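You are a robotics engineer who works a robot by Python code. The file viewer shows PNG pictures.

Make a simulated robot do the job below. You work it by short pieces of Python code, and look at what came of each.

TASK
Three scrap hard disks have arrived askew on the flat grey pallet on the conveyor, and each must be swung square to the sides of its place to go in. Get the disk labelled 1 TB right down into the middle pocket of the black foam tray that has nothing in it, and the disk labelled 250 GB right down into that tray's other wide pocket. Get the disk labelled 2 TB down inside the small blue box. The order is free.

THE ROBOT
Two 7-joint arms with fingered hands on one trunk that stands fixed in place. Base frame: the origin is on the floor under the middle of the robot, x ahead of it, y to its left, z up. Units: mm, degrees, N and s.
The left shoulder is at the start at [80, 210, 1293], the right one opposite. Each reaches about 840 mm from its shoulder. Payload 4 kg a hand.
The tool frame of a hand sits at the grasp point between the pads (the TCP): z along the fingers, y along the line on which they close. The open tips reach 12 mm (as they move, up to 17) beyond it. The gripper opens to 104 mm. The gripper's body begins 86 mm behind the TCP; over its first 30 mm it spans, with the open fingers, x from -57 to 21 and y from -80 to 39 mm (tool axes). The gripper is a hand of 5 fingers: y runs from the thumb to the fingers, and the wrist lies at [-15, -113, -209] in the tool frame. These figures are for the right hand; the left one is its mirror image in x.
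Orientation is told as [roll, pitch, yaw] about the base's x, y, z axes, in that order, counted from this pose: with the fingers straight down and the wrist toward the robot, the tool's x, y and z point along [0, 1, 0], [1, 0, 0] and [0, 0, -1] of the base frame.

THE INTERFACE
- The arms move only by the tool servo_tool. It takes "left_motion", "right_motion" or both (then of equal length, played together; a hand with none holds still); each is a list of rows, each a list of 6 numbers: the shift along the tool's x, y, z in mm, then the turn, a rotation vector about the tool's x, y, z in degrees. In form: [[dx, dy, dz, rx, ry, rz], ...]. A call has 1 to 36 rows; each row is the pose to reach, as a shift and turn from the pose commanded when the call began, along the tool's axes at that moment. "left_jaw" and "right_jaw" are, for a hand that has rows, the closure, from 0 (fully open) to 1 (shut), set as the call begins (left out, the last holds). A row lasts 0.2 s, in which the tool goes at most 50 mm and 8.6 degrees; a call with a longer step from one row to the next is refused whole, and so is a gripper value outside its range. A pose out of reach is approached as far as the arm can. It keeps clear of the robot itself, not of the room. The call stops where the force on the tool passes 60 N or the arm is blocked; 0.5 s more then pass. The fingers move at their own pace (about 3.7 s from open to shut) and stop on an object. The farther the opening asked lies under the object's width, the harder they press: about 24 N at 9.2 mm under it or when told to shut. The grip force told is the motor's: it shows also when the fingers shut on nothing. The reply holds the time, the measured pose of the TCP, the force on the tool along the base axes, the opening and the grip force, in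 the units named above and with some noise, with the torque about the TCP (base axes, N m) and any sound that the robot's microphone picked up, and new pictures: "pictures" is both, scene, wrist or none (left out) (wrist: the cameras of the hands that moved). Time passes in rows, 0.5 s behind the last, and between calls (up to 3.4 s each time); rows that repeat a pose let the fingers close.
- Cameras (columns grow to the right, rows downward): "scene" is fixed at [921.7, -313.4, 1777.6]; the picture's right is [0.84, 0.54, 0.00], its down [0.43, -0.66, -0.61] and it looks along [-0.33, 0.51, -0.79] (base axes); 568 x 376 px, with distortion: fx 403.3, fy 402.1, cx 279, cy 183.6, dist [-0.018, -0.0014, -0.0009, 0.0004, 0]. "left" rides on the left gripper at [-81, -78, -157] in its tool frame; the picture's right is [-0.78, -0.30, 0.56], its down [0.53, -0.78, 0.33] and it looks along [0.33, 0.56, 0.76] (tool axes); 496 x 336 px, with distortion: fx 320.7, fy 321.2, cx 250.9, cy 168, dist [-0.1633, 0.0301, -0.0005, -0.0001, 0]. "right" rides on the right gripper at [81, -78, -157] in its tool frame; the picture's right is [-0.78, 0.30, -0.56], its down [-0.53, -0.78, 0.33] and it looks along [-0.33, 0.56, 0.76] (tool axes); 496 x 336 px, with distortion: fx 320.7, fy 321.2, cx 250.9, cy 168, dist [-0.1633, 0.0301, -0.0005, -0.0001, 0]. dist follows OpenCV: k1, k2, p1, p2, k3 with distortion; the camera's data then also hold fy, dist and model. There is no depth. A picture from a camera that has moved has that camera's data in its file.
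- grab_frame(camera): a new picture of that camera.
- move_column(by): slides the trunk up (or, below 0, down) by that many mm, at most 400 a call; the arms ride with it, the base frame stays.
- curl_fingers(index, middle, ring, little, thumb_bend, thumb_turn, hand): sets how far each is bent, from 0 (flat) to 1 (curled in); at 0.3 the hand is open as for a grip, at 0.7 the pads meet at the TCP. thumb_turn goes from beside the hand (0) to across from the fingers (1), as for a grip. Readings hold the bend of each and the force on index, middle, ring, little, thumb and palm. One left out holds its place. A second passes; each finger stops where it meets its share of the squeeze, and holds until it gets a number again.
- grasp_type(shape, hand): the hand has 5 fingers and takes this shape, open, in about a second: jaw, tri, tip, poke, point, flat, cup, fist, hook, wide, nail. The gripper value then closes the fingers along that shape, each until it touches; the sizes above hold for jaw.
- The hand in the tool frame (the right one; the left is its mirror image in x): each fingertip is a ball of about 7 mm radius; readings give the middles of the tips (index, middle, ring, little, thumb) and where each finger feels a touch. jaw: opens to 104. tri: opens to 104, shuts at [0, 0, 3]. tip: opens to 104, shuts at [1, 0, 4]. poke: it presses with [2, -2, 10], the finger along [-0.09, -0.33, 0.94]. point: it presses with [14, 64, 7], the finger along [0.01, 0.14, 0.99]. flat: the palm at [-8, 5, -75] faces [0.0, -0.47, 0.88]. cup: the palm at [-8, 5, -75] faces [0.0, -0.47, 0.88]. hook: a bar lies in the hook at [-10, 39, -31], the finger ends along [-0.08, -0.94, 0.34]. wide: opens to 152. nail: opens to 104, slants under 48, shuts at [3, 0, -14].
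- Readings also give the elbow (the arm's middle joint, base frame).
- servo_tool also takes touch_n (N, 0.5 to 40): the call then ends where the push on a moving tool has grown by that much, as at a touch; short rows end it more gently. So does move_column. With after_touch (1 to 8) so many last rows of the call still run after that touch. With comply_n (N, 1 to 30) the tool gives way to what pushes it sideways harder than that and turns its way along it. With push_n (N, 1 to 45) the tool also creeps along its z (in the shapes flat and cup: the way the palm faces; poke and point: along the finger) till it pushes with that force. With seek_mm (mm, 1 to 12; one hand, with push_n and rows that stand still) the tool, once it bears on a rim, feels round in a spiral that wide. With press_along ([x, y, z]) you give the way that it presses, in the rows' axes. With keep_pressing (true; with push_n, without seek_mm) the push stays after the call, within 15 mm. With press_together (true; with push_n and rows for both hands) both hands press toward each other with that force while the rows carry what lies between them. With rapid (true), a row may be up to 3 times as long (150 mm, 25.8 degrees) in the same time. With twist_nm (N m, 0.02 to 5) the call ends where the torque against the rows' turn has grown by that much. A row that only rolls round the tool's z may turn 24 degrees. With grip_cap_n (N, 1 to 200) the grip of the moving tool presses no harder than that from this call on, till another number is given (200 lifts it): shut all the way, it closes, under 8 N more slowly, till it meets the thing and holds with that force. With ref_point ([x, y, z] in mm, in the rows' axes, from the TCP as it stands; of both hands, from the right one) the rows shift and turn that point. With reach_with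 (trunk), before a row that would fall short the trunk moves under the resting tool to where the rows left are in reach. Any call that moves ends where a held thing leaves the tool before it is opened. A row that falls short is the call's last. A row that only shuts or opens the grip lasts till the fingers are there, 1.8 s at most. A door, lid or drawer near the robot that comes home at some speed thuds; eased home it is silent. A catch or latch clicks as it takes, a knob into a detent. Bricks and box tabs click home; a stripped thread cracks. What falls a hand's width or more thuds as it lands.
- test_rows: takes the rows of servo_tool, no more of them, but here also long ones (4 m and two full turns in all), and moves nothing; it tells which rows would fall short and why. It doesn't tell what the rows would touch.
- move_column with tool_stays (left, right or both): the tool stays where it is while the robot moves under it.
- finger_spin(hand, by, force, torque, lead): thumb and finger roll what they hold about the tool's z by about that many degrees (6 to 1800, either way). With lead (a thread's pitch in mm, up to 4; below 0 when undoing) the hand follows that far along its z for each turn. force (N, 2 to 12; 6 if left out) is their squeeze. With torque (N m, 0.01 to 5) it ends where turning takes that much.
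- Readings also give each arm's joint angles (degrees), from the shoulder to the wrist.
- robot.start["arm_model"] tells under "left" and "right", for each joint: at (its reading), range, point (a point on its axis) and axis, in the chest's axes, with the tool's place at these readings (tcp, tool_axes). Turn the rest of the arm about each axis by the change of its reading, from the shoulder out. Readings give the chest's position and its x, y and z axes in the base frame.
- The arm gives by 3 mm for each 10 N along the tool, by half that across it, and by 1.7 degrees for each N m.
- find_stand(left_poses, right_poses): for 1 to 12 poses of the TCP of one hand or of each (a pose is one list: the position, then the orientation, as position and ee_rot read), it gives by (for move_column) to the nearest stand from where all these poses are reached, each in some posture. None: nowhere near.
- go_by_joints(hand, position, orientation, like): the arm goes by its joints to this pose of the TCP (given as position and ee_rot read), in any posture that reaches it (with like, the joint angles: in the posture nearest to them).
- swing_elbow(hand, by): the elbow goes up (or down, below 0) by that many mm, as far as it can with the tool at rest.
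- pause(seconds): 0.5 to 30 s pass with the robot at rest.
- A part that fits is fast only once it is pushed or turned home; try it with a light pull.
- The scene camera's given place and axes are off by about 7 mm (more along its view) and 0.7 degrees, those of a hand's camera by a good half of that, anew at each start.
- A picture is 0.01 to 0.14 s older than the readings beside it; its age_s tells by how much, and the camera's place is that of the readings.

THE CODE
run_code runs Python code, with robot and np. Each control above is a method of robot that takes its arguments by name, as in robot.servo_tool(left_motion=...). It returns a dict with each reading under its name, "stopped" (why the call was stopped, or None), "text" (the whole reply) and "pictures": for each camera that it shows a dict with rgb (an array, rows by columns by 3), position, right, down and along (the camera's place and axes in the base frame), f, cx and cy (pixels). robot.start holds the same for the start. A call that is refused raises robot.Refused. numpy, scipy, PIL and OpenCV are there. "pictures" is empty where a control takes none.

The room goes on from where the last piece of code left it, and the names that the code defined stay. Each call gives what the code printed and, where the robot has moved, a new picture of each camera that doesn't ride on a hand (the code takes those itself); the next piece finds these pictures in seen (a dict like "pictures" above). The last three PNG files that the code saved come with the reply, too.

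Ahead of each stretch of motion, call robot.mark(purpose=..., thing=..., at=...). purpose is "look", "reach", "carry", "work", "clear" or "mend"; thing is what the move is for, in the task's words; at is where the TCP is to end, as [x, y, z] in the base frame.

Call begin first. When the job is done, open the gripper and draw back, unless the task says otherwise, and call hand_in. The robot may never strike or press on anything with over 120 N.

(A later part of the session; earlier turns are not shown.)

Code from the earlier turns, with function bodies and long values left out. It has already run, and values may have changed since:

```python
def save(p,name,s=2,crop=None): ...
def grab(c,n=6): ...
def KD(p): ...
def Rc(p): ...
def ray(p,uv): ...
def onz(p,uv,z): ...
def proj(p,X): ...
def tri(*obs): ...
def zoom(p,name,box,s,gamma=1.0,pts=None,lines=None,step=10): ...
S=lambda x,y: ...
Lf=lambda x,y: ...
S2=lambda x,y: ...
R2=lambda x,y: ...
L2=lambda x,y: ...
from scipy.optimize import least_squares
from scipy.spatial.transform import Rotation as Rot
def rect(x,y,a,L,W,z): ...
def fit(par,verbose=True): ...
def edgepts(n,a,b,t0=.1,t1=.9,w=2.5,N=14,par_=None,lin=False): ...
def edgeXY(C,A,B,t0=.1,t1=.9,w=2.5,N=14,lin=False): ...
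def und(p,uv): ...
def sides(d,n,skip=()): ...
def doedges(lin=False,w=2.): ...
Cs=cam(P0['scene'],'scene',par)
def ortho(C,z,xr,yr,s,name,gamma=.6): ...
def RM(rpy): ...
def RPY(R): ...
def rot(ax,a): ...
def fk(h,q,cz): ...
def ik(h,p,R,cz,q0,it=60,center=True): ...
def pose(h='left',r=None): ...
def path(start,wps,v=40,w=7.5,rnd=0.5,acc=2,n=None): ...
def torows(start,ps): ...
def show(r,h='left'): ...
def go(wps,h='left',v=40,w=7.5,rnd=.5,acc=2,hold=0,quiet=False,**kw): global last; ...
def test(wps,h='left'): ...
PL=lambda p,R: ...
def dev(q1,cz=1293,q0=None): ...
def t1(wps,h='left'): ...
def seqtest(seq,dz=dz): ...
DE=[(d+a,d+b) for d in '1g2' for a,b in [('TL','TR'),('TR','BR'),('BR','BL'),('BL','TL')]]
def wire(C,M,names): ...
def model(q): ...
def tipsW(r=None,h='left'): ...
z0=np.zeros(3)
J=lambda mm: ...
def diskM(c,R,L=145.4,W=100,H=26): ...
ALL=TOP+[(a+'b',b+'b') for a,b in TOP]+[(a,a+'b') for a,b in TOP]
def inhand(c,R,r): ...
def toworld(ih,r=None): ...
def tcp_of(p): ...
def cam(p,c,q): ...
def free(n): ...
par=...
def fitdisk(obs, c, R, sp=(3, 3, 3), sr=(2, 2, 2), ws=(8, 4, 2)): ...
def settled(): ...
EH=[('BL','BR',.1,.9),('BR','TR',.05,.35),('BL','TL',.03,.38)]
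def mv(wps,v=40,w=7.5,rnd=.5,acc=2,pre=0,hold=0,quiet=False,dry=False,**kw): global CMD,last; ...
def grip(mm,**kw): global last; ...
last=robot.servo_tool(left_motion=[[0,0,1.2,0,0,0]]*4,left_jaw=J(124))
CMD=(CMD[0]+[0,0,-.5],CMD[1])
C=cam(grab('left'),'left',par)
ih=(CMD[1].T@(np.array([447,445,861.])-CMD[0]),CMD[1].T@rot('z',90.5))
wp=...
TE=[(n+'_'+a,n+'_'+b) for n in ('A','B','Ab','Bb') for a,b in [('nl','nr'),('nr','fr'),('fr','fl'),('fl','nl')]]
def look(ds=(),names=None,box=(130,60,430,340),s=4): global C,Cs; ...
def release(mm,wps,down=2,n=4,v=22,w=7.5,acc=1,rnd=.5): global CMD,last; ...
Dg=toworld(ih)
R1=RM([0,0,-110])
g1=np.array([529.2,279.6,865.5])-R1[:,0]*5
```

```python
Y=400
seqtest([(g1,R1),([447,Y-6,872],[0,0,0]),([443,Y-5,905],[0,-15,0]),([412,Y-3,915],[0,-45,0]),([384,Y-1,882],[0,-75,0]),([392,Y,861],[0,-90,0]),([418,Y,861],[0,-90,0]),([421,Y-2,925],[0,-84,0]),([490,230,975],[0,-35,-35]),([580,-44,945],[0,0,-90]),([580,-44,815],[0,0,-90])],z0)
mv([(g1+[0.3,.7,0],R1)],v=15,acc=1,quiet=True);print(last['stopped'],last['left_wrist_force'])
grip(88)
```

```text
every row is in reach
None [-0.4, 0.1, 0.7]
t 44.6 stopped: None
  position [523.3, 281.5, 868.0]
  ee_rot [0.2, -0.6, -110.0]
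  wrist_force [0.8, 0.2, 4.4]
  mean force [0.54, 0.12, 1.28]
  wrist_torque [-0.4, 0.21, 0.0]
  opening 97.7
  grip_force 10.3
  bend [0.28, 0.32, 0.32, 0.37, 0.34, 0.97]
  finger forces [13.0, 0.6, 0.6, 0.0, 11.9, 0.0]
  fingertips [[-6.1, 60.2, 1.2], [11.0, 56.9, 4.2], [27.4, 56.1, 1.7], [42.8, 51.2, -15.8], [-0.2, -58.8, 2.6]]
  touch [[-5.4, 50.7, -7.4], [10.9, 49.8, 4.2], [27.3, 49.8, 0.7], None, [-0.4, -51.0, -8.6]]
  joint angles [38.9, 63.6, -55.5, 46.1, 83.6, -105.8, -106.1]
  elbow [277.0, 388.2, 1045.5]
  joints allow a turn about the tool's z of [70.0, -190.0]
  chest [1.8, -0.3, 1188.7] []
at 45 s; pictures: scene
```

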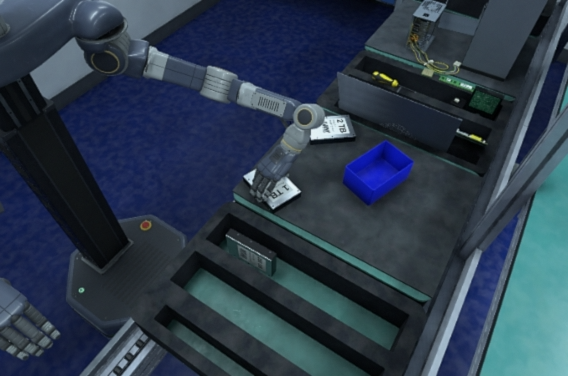

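```python
robot.mark(purpose='carry',thing='disk labelled 1 TB',at=[447,Y-6,866])
mv([(CMD[0]+[-2,3,14],rot('z',3)@CMD[1]),([447.5,Y-6,876],RM([0,0,0]))],v=14,w=8.3,rnd=.4,pre=1)
C=cam(grab('left'),'left',par)
c,Rd=fitdisk([(C,EH)],CMD[0]+[0,6,-6],rot('z',90),sp=(3,3,1),sr=(.7,.7,2));print(c,Rot.from_matrix(Rd).as_euler('xyz',degrees=True),settled()[0])
look([(c,Rd)],[('Pa','Pb')],box=(170,60,400,280),s=5)
```

```text
17 rows; est [447.8 393.3 877. ]
t 48.4 stopped: None
  position [448.2, 391.5, 879.2]
  ee_rot [0.3, -0.4, -0.6]
  wrist_force [1.3, -3.5, 3.2]
  wrist_torque [0.03, 0.07, -0.33]
  opening 98.7
  grip_force 23.9
  bend [0.32, 0.31, 0.32, 0.37, 0.32, 0.97]
  finger forces [10.9, 6.9, 4.7, 0.1, 20.0, 0.0]
  fingertips [[-5.5, 57.0, 4.0], [11.0, 56.9, 4.2], [27.6, 56.5, 1.1], [42.8, 52.3, -15.4], [-1.2, -53.8, 2.6]]
  touch [[-6.2, 51.2, 3.8], [11.3, 52.5, 3.8], [27.0, 53.0, 3.7], None, [-1.7, -49.7, 4.2]]
  joint angles [79.1, 28.9, -51.9, 104.5, 36.7, -84.3, -15.1]
  elbow [90.8, 344.7, 918.9]
  joints allow a turn about the tool's z of [180.0, -90.0]
  chest [3.2, -0.8, 1188.6] []
fit rms 0.8 n 38 dx [ 0.5 -1.5  1.1 -0.6 -0.5 -2.8]
[448.3 397.9 872.1] [-0.5  0.6 87.2] [449.  392.  879.4]
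at 48 s; pictures: scene, a.png, b.png
```

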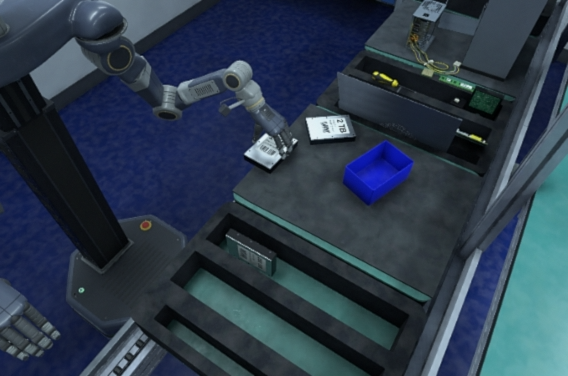

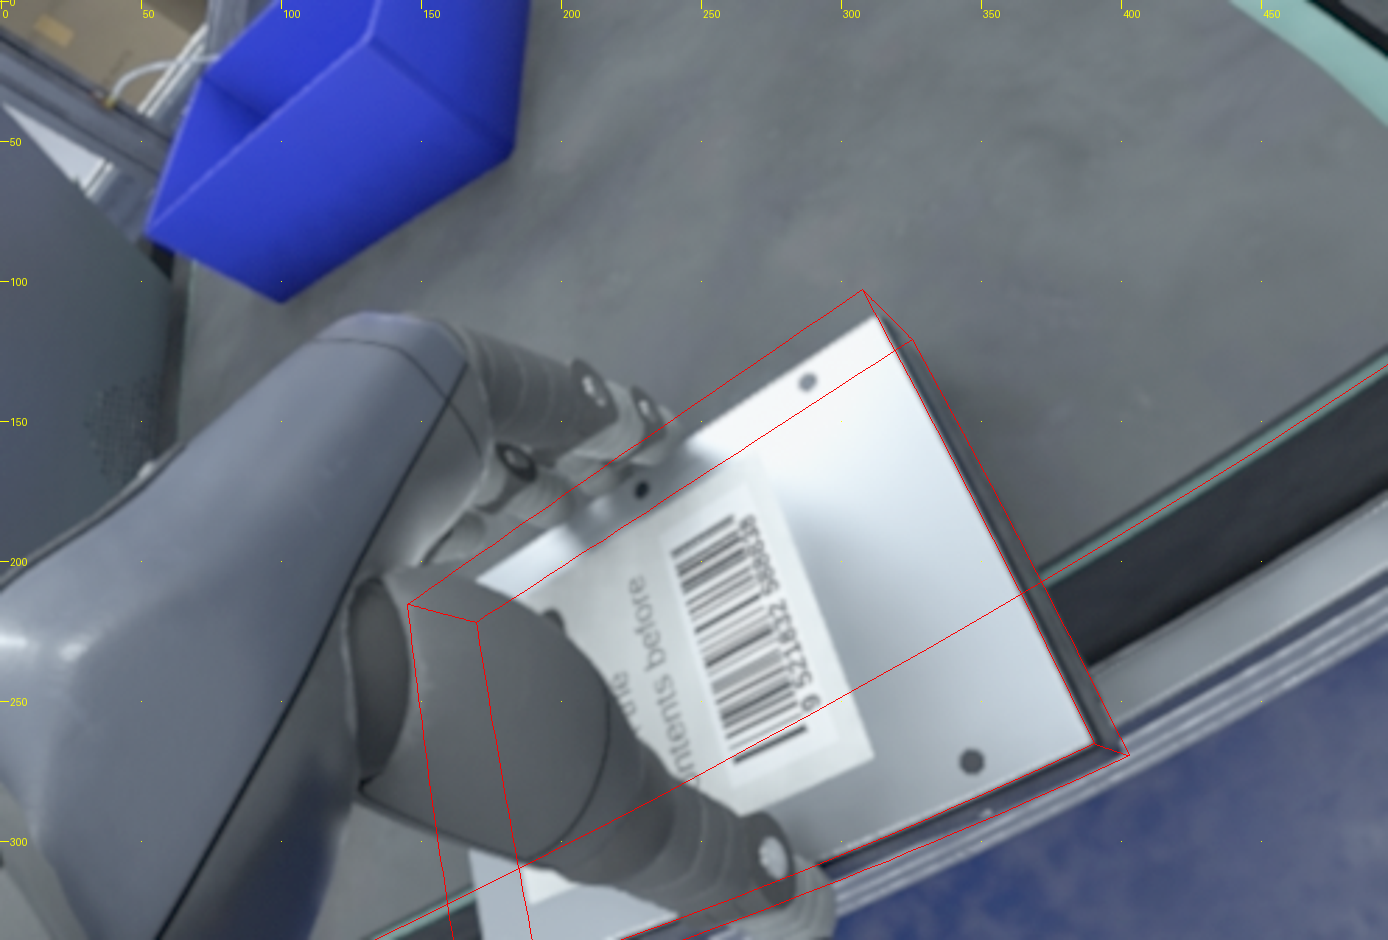

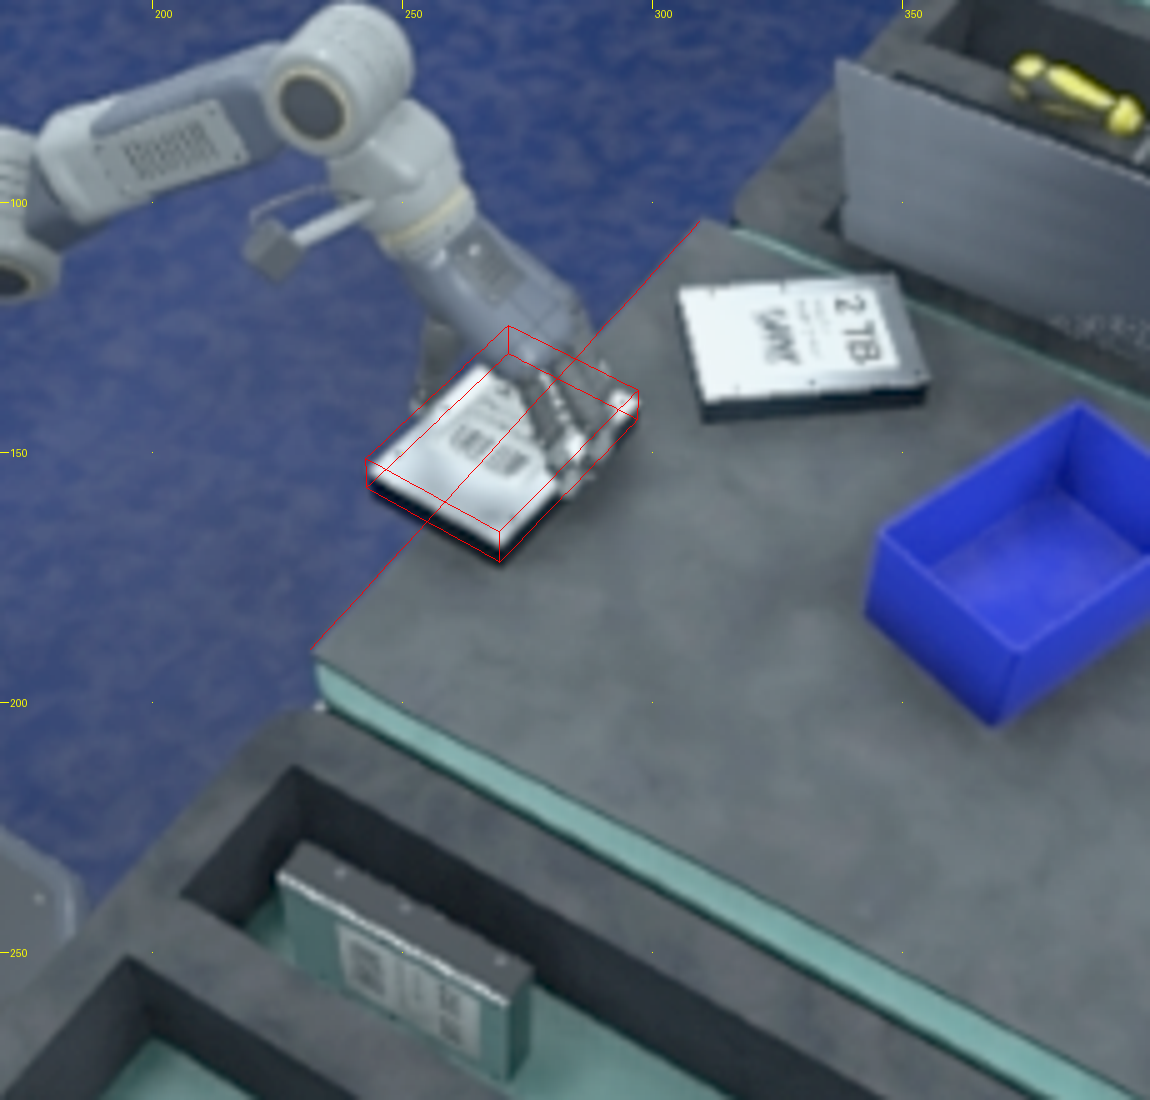

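```python
ES=[('BL','BR',.1,.9),('BR','TR',.05,.3),('BL','TL',.05,.7),('BLb','BRb',.4,.9)]
c,Rd=fitdisk([(C,EH),(Cs,ES)],np.array([451,398,861.]),rot('z',88),sp=(5,5,5),sr=(3,3,3),ws=(8,5,3,2));print(c,Rot.from_matrix(Rd).as_euler('xyz',degrees=True),settled()[0])
look([(c,Rd)],[('Pa','Pb')],box=(170,60,400,280),s=5)
```

```text
fit rms 0.28 n 90 dx [-1.3  1.7  1.2  0.7  0.1 -0.8]
[449.7 399.7 862.2] [ 0.2 -0.7 87.2] [449.  392.  879.4]
at 48 s; pictures: a.png, b.png
```

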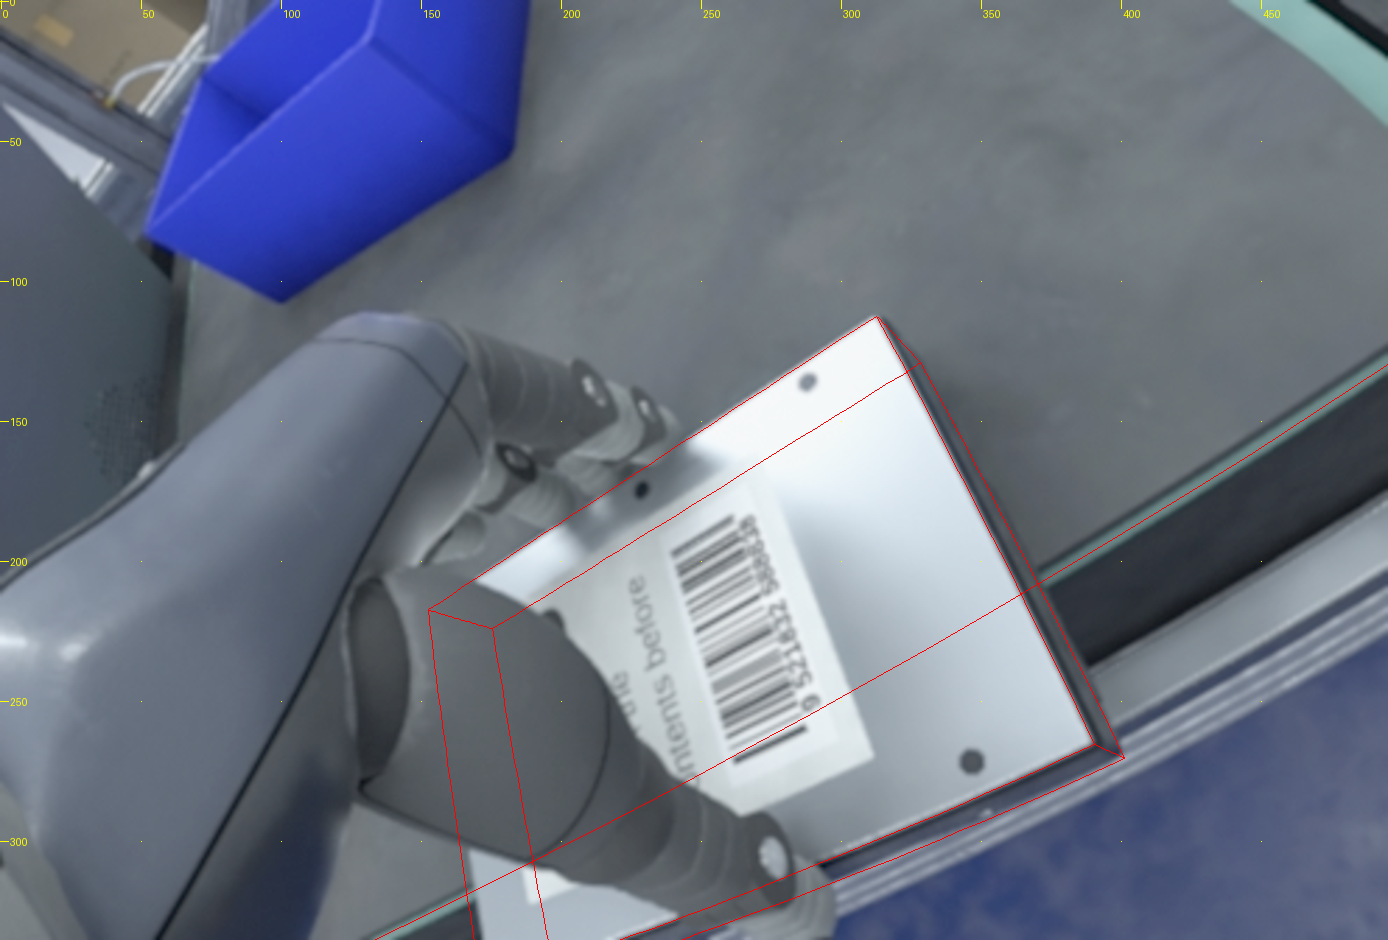

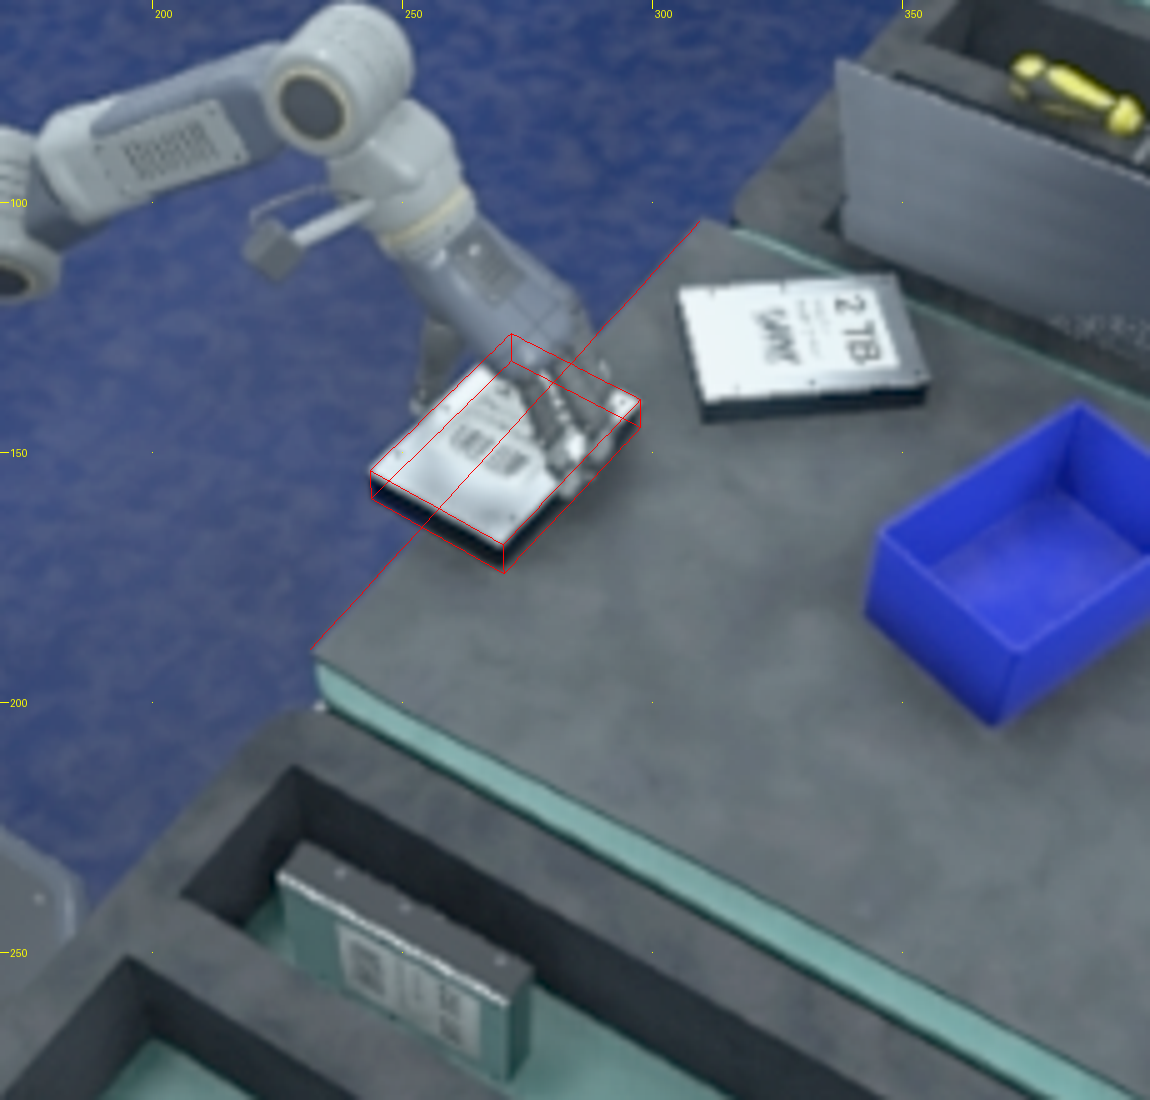

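```python
robot.mark(purpose='reach',thing='disk labelled 1 TB',at=[419,401,861])
CMD=(np.array([447.7,393.7,876.3]),RM([0,0,0]))
release(124,[([443,396,907],RM([0,-15,-1])),([413,400,915],RM([0,-45,-2.8]))],down=-1.5,n=3,v=20,w=8)
C=cam(grab('left'),'left',par);Cs=cam(grab('scene'),'scene',par)
EH2=[('BL','BR',.1,.9),('BR','TR',.05,.95),('BL','TL',.03,.6)]
c,Rd=fitdisk([(C,EH2),(Cs,ES)],c,Rd,sp=(5,5,2),sr=(.3,.3,3),ws=(8,5,3,2));print(c,Rot.from_matrix(Rd).as_euler('xyz',degrees=True))
look([(c,Rd)],[('Pa','Pb')],box=(170,60,400,280),s=5)
```

```text
released [412.9 399.8 914.5] None 123.9 [-0.7, -0.1, -0.7] []
fit rms 0.35 n 90 dx [-0.6 -1.1  0.3 -0.6 -0.   0.3]
[449.2 398.6 862.5] [ 0.1 -0.1 87.6]
at 51 s; pictures: scene, a.png, b.png
```

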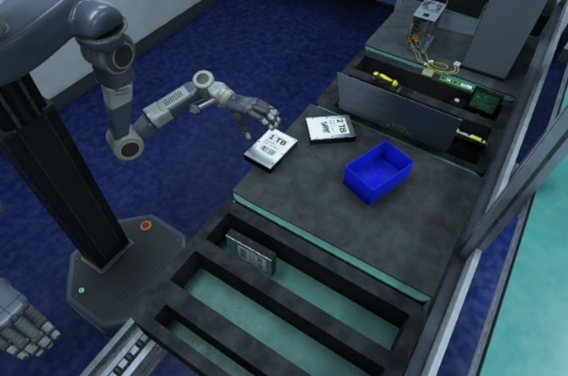

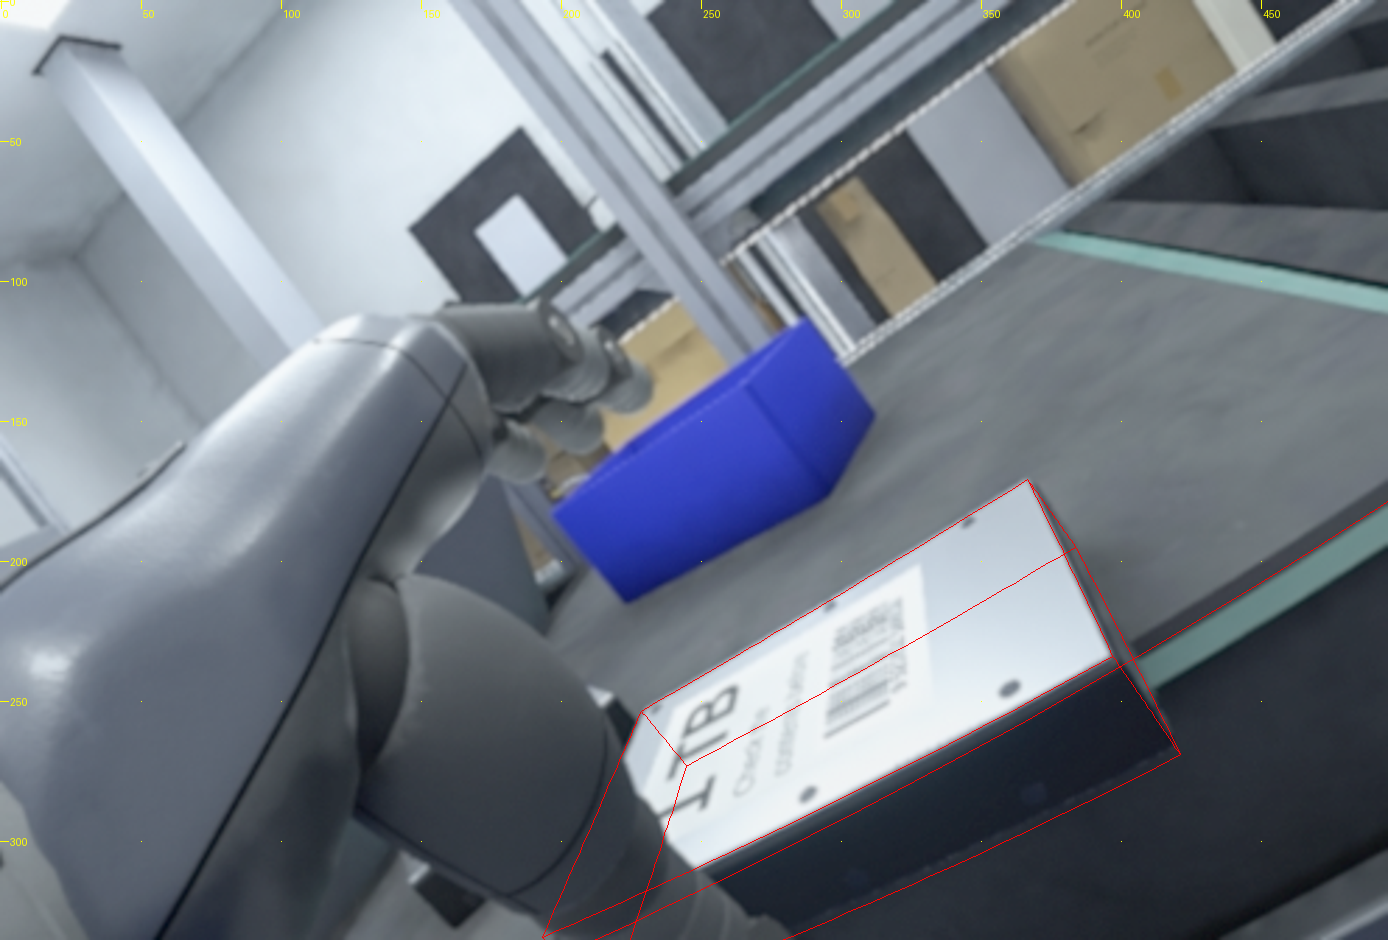

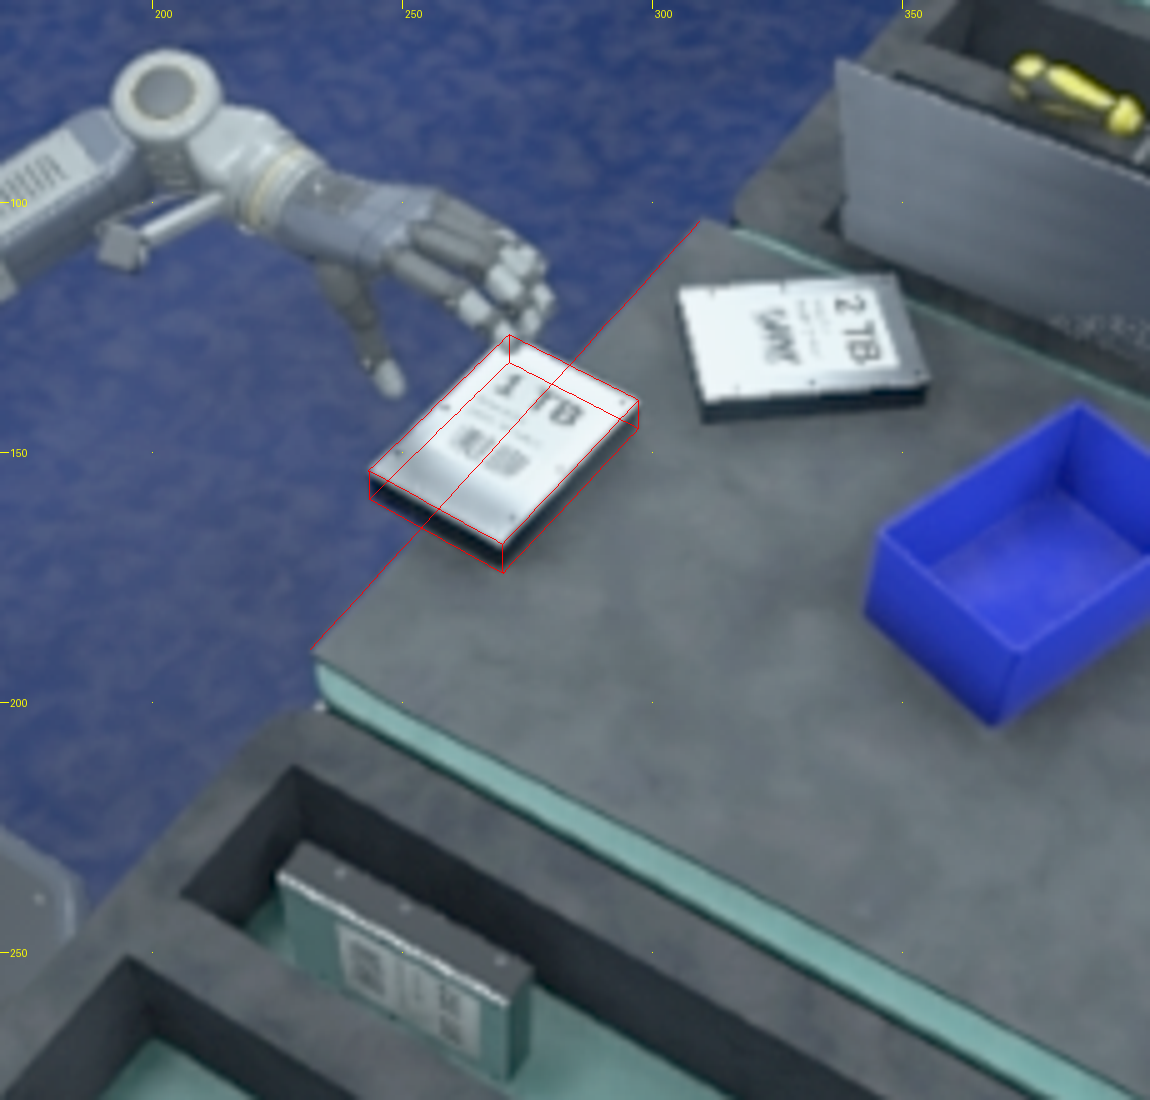

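```python
Rh=RM([0,-90,-2.4])
mv([([386,400.5,882],RM([0,-75,-2.4])),([394,400.5,861.5],Rh),([419.5,399.5,861.5],Rh)],v=14,w=8,acc=1,jaw=J(56),quiet=True);print(last['stopped'],last['left_wrist_force'],last['left_finger forces'],CMD[0])
grip(0)
```

```text
None [-0.7, -0.8, 0.1] [0.0, 0.0, 0.1, 0.0, 0.0, 0.0] [418.6 399.5 860.9]
t 55.6 stopped: None
  position [416.4, 400.4, 861.1]
  ee_rot [91.8, -89.7, -94.5]
  wrist_force [0.9, 1.1, 3.9]
  mean force [-0.2, 0.16, 1.61]
  wrist_torque [0.14, -0.02, 0.01]
  opening 18.1
  grip_force 24.1
  bend [0.61, 0.61, 0.62, 0.63, 0.63, 1.0]
  finger forces [15.0, 6.2, 3.2, 2.0, 22.9, 0.0]
  fingertips [[-6.7, 18.2, 4.2], [10.3, 19.9, 3.7], [26.9, 18.8, 0.7], [41.9, 17.7, -12.0], [-1.4, -16.1, 3.2]]
  touch [[-7.0, 14.4, 4.0], [10.5, 14.1, 3.5], [27.4, 14.0, -0.5], [41.9, 13.9, -12.5], [-0.8, -11.5, 2.9]]
  joint angles [81.7, 1.2, -23.1, 57.1, 135.9, -89.9, -131.9]
  elbow [67.9, 199.5, 886.9]
  joints allow a turn about the tool's z of [60.0, -90.0]
  chest [1.0, -0.3, 1189.9] []
at 56 s; pictures: scene
```

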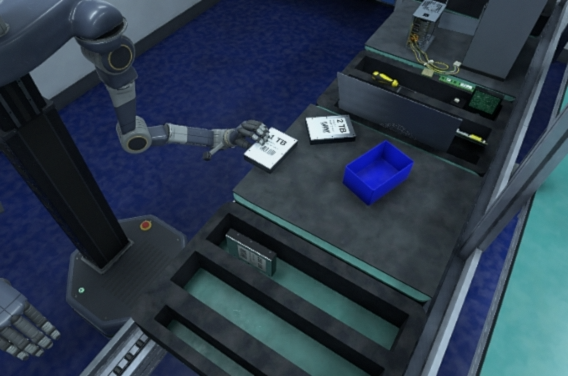

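```python
ih=(CMD[1].T@(c-CMD[0]),CMD[1].T@Rd);print(ih[0])
robot.mark(purpose='carry',thing='disk labelled 1 TB',at=[580,-44,823])
w0=[([424,398,905],RM([0,-86,-2.4]))]
wp=[([470,290,965],RM([0,-45,-30])),([575,-25,965],RM([0,0,-88])),([580,-44,942],RM([0,0,-90]))]
seqtest(w0+wp+[([580,-44,815],[0,0,-90])],z0)
mv(w0,v=20,acc=1)
if last['left_wrist_force'][2]<-3 and last['left_opening']<22 and last['left_grip_force']>15:
    mv(wp,v=36,w=7.5,rnd=.8,acc=2)
look([toworld(ih)],box=(110,100,410,376))
```

```text
[ 0.5  1.5 30.6]
every row is in reach
4 rows; est [424.2 398.3 904.8]
t 56.9 stopped: None
  position [424.7, 399.0, 903.7]
  ee_rot [1.9, -85.7, -4.2]
  wrist_force [-0.7, -0.1, -5.1]
  wrist_torque [0.03, 0.14, 0.03]
  opening 17.5
  grip_force 24.5
  bend [0.61, 0.63, 0.63, 0.65, 0.63, 1.0]
  finger forces [14.2, 4.5, 2.2, 0.7, 26.6, 0.0]
  fingertips [[-7.8, 17.7, 5.7], [11.2, 16.9, 3.6], [27.1, 16.2, 0.8], [41.8, 15.6, -13.6], [-2.6, -16.6, 3.0]]
  touch [[-7.0, 14.2, 4.6], [11.5, 12.8, 2.8], [26.5, 10.3, -0.3], [40.9, 10.4, -13.4], [-1.9, -12.8, 3.2]]
  joint angles [82.2, -4.3, -20.7, 73.9, 128.7, -80.5, -121.7]
  elbow [66.3, 168.7, 892.0]
  joints allow a turn about the tool's z of [80.0, -80.0]
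  chest [2.6, -1.9, 1190.6] []
19 rows; est [579.6 -43.1 941.5]
t 61.5 stopped: None
  position [578.7, -40.4, 940.7]
  ee_rot [0.5, 0.0, -89.8]
  wrist_force [-0.2, -0.4, -6.0]
  wrist_torque [0.01, 0.06, 0.02]
  opening 16.5
  grip_force 23.5
  bend [0.61, 0.62, 0.63, 0.65, 0.63, 1.0]
  finger forces [14.2, 5.8, 2.8, 0.8, 23.4, 0.1]
  fingertips [[-5.6, 18.0, 4.4], [10.8, 17.4, 4.5], [27.9, 17.1, -0.1], [42.4, 15.1, -11.8], [-1.6, -16.5, 3.7]]
  touch [[-4.7, 14.2, 4.8], [11.0, 13.1, 3.0], [27.2, 11.5, 0.2], [42.0, 10.7, -12.8], [0.4, -11.9, 2.5]]
  joint angles [3.4, 68.9, -48.9, 49.6, 76.7, -81.9, -55.6]
  elbow [353.4, 244.4, 1069.8]
  joints allow a turn about the tool's z of [30.0, -170.0]
  chest [3.5, -0.6, 1189.5] []
at 62 s; pictures: scene, a.png, b.png
```

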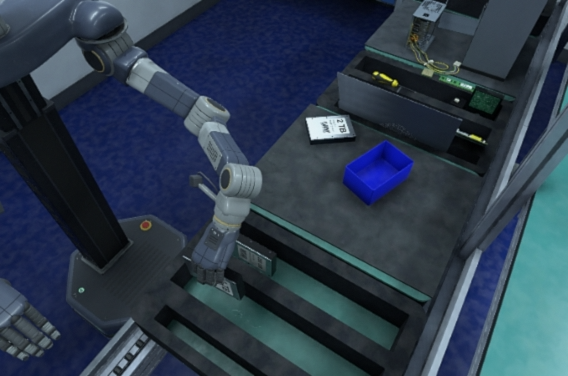

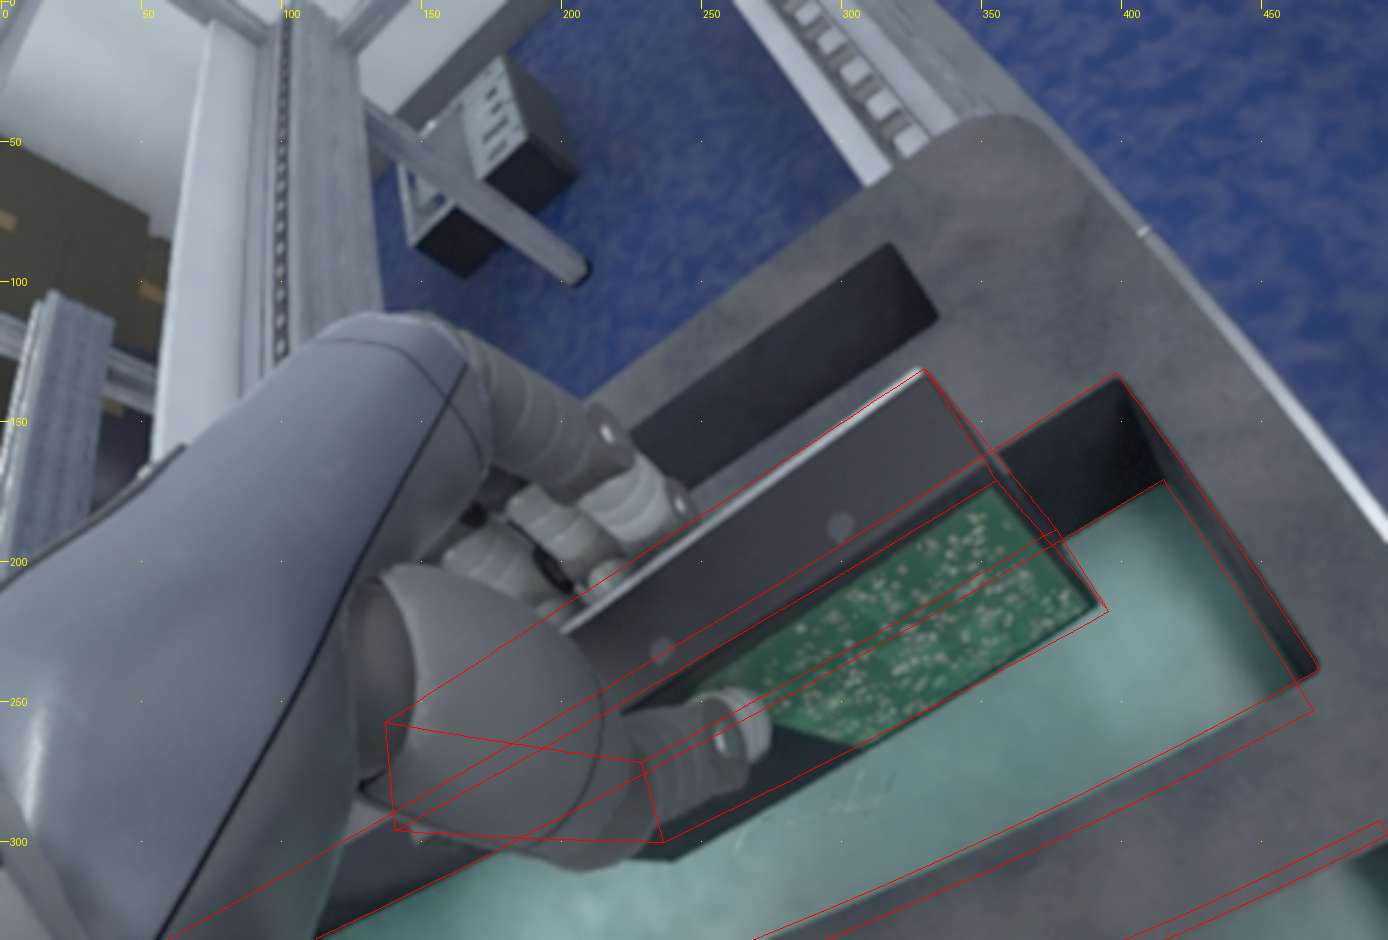

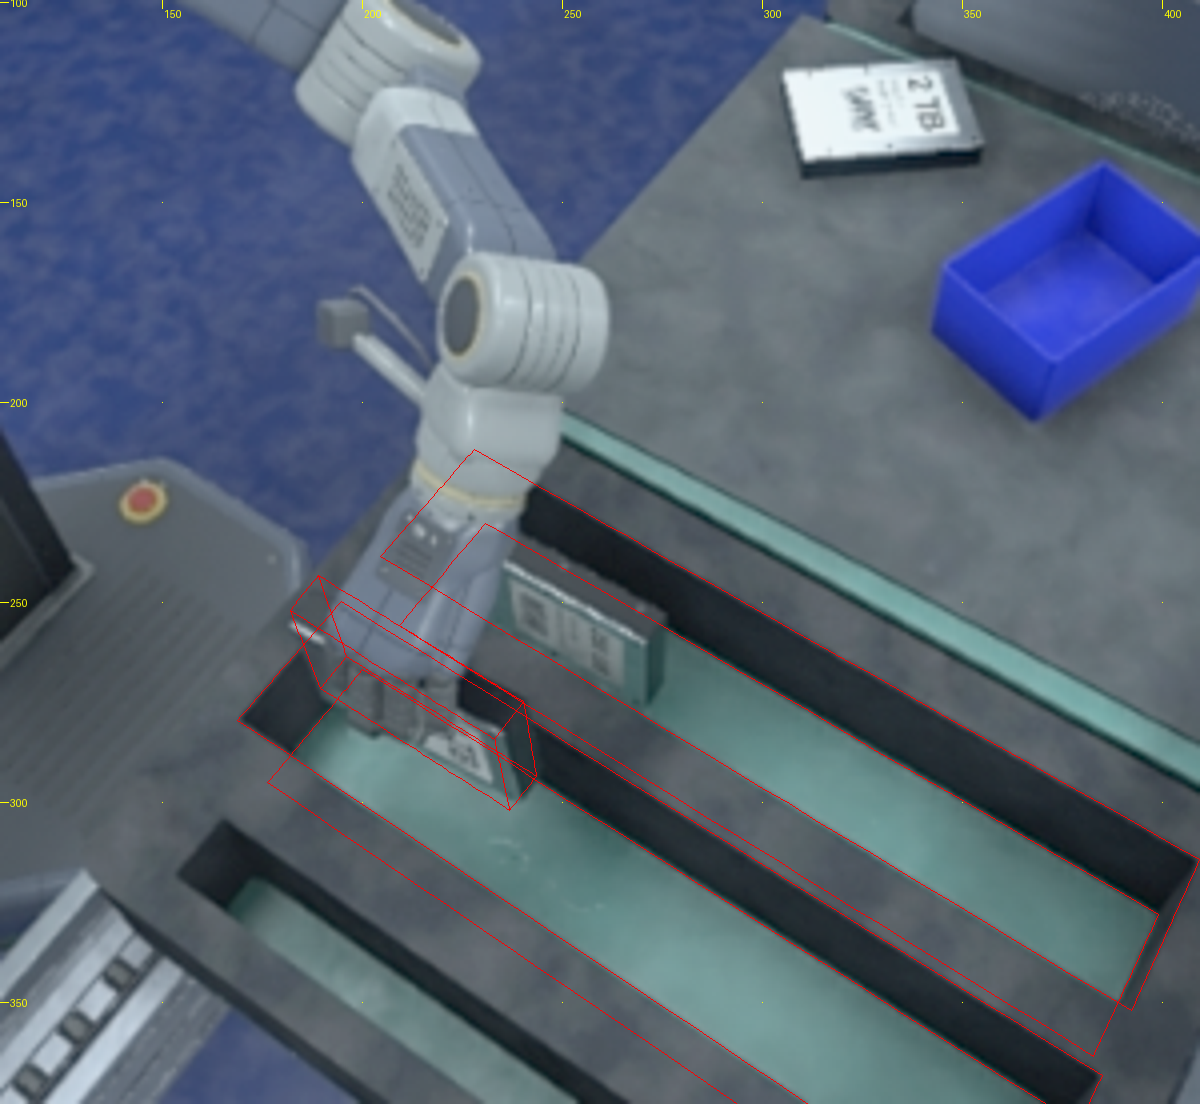

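```python
EV=[('BL','TL',.03,.5),('BLb','TLb',.03,.4),('BRb','TRb',.03,.55),('BRb','TRb',.65,.95),('BLb','BRb',.45,.95),('BL','BLb',.1,.7)]
ESV=[('TL','TR',.15,.9),('TR','BR',.03,.4),('TL','BL',.02,.15),('BL','TL',.02,.14),('TL','TLb',.2,.8),('TR','TRb',.2,.8)]
c1,R1d=toworld(ih);R1d=rot('y',-3)@rot('x',2)@R1d
c1,R1d=fitdisk([(C,EV),(Cs,ESV)],c1+[1,1,0],R1d,sp=(3,3,3),sr=(3,3,3),ws=(5,3,2));print(c1,R1d.round(3).tolist())
look([(c1,R1d)],[],box=(160,220,290,320),s=9)
```

```text
fit rms 0.8 n 141 dx [-0.8  1.4 -3.7 -3.   1.7  3.8]
[579.6 -39.6 906.5] [[0.997, -0.034, 0.07], [0.07, 0.011, -0.997], [0.033, 0.999, 0.014]]
at 62 s; pictures: a.png, b.png
```

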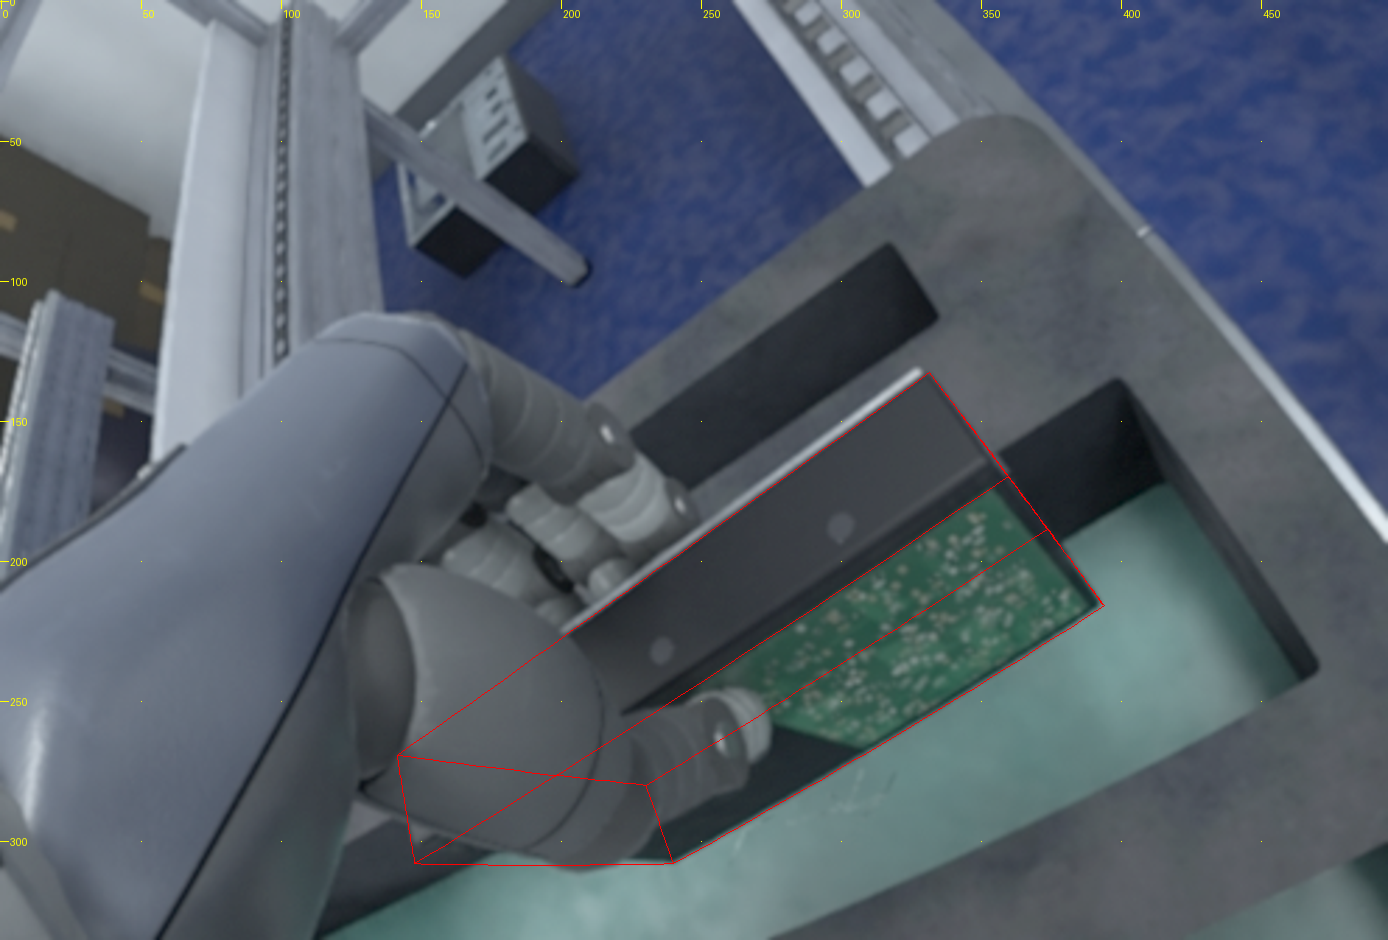

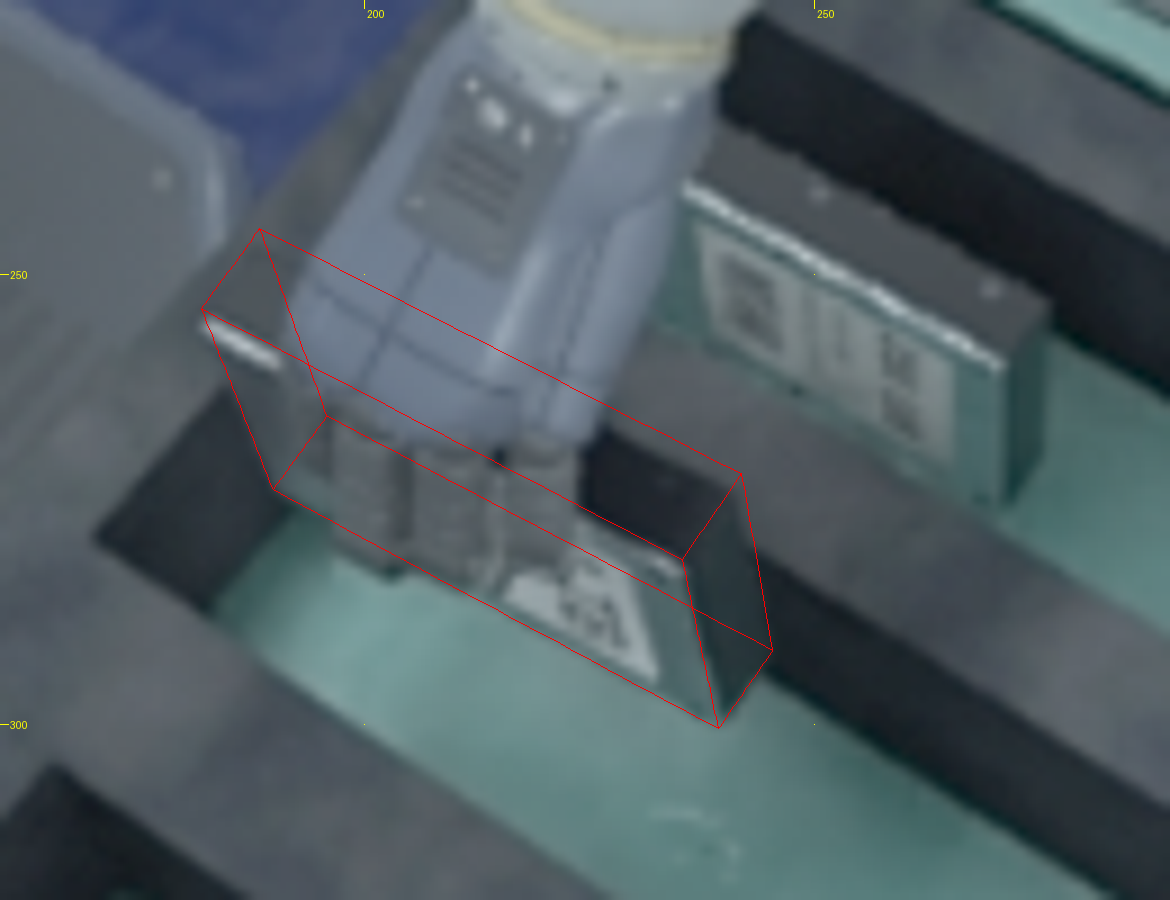

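```python
def fitpts(pts,lns,c,R,sp=5,sr=5):
    mk=lambda x:(c+x[:3],Rot.from_rotvec(x[3:6],degrees=True).as_matrix()@R)
    def res(x):
        M=diskM(*mk(x));r=[x[:3]/sp,x[3:6]/sr,x[6:]/1.5]
        for K,k,uv,s in pts: r.append((proj(K,M[k]+(x[6:] if K['f']>350 else 0))[0]-uv)/s)
        for K,a,b,uv,s in lns:
            l=np.cross((M[a]-K['position'])@Rc(K),(M[b]-K['position'])@Rc(K));l/=np.linalg.norm(l[:2]);r.append((und(K,uv)@l[:2]+l[2])*K['f']/s)
        return np.concatenate(r)
    s=least_squares(res,np.zeros(9),loss='soft_l1');print('res',s.fun[9:].round(1),'dx',s.x);return mk(s.x)
A_=lambda x,y:(x/2.8-.5,y/2.8-.5);B_=lambda x,y:(x/9+159.5,y/9+219.5)
c1,R1d=fitpts([(C,'BL',A_(917,367),1),(C,'BLb',A_(990,452),1),(C,'BRb',A_(1103,605),1),(C,'TRb',A_(674,862),1),(Cs,'BL',B_(200,328),.6),(Cs,'TL',B_(680,577),.6),(Cs,'TLb',B_(740,477),.6),(Cs,'TRb',B_(773,655),.8),(Cs,'TR',B_(719,729),.6)],[(C,'BL','TL',A_(560,627),1),(C,'BLb','TLb',A_(625,712),1)],*toworld(ih))
print(c1,R1d.round(3).tolist())
look([(c1,R1d)],[],box=(160,220,290,320),s=9)
```

```text
res [-0.3 -1.5  0.6  2.9 -0.4 -0.3  0.4  0.6 -0.6 -0.6 -0.  -0.2 -0.3  2.
  0.3 -0.5  0.5  0.4 -0.2 -0.1] dx [ 0.9  0.1 -5.   1.2 -0.9  4.2  0.   0.6  0. ]
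[580.4 -41.8 905.1] [[0.997, -0.026, 0.076], [0.075, -0.024, -0.997], [0.028, 0.999, -0.022]]
at 62 s; pictures: a.png, b.png
```

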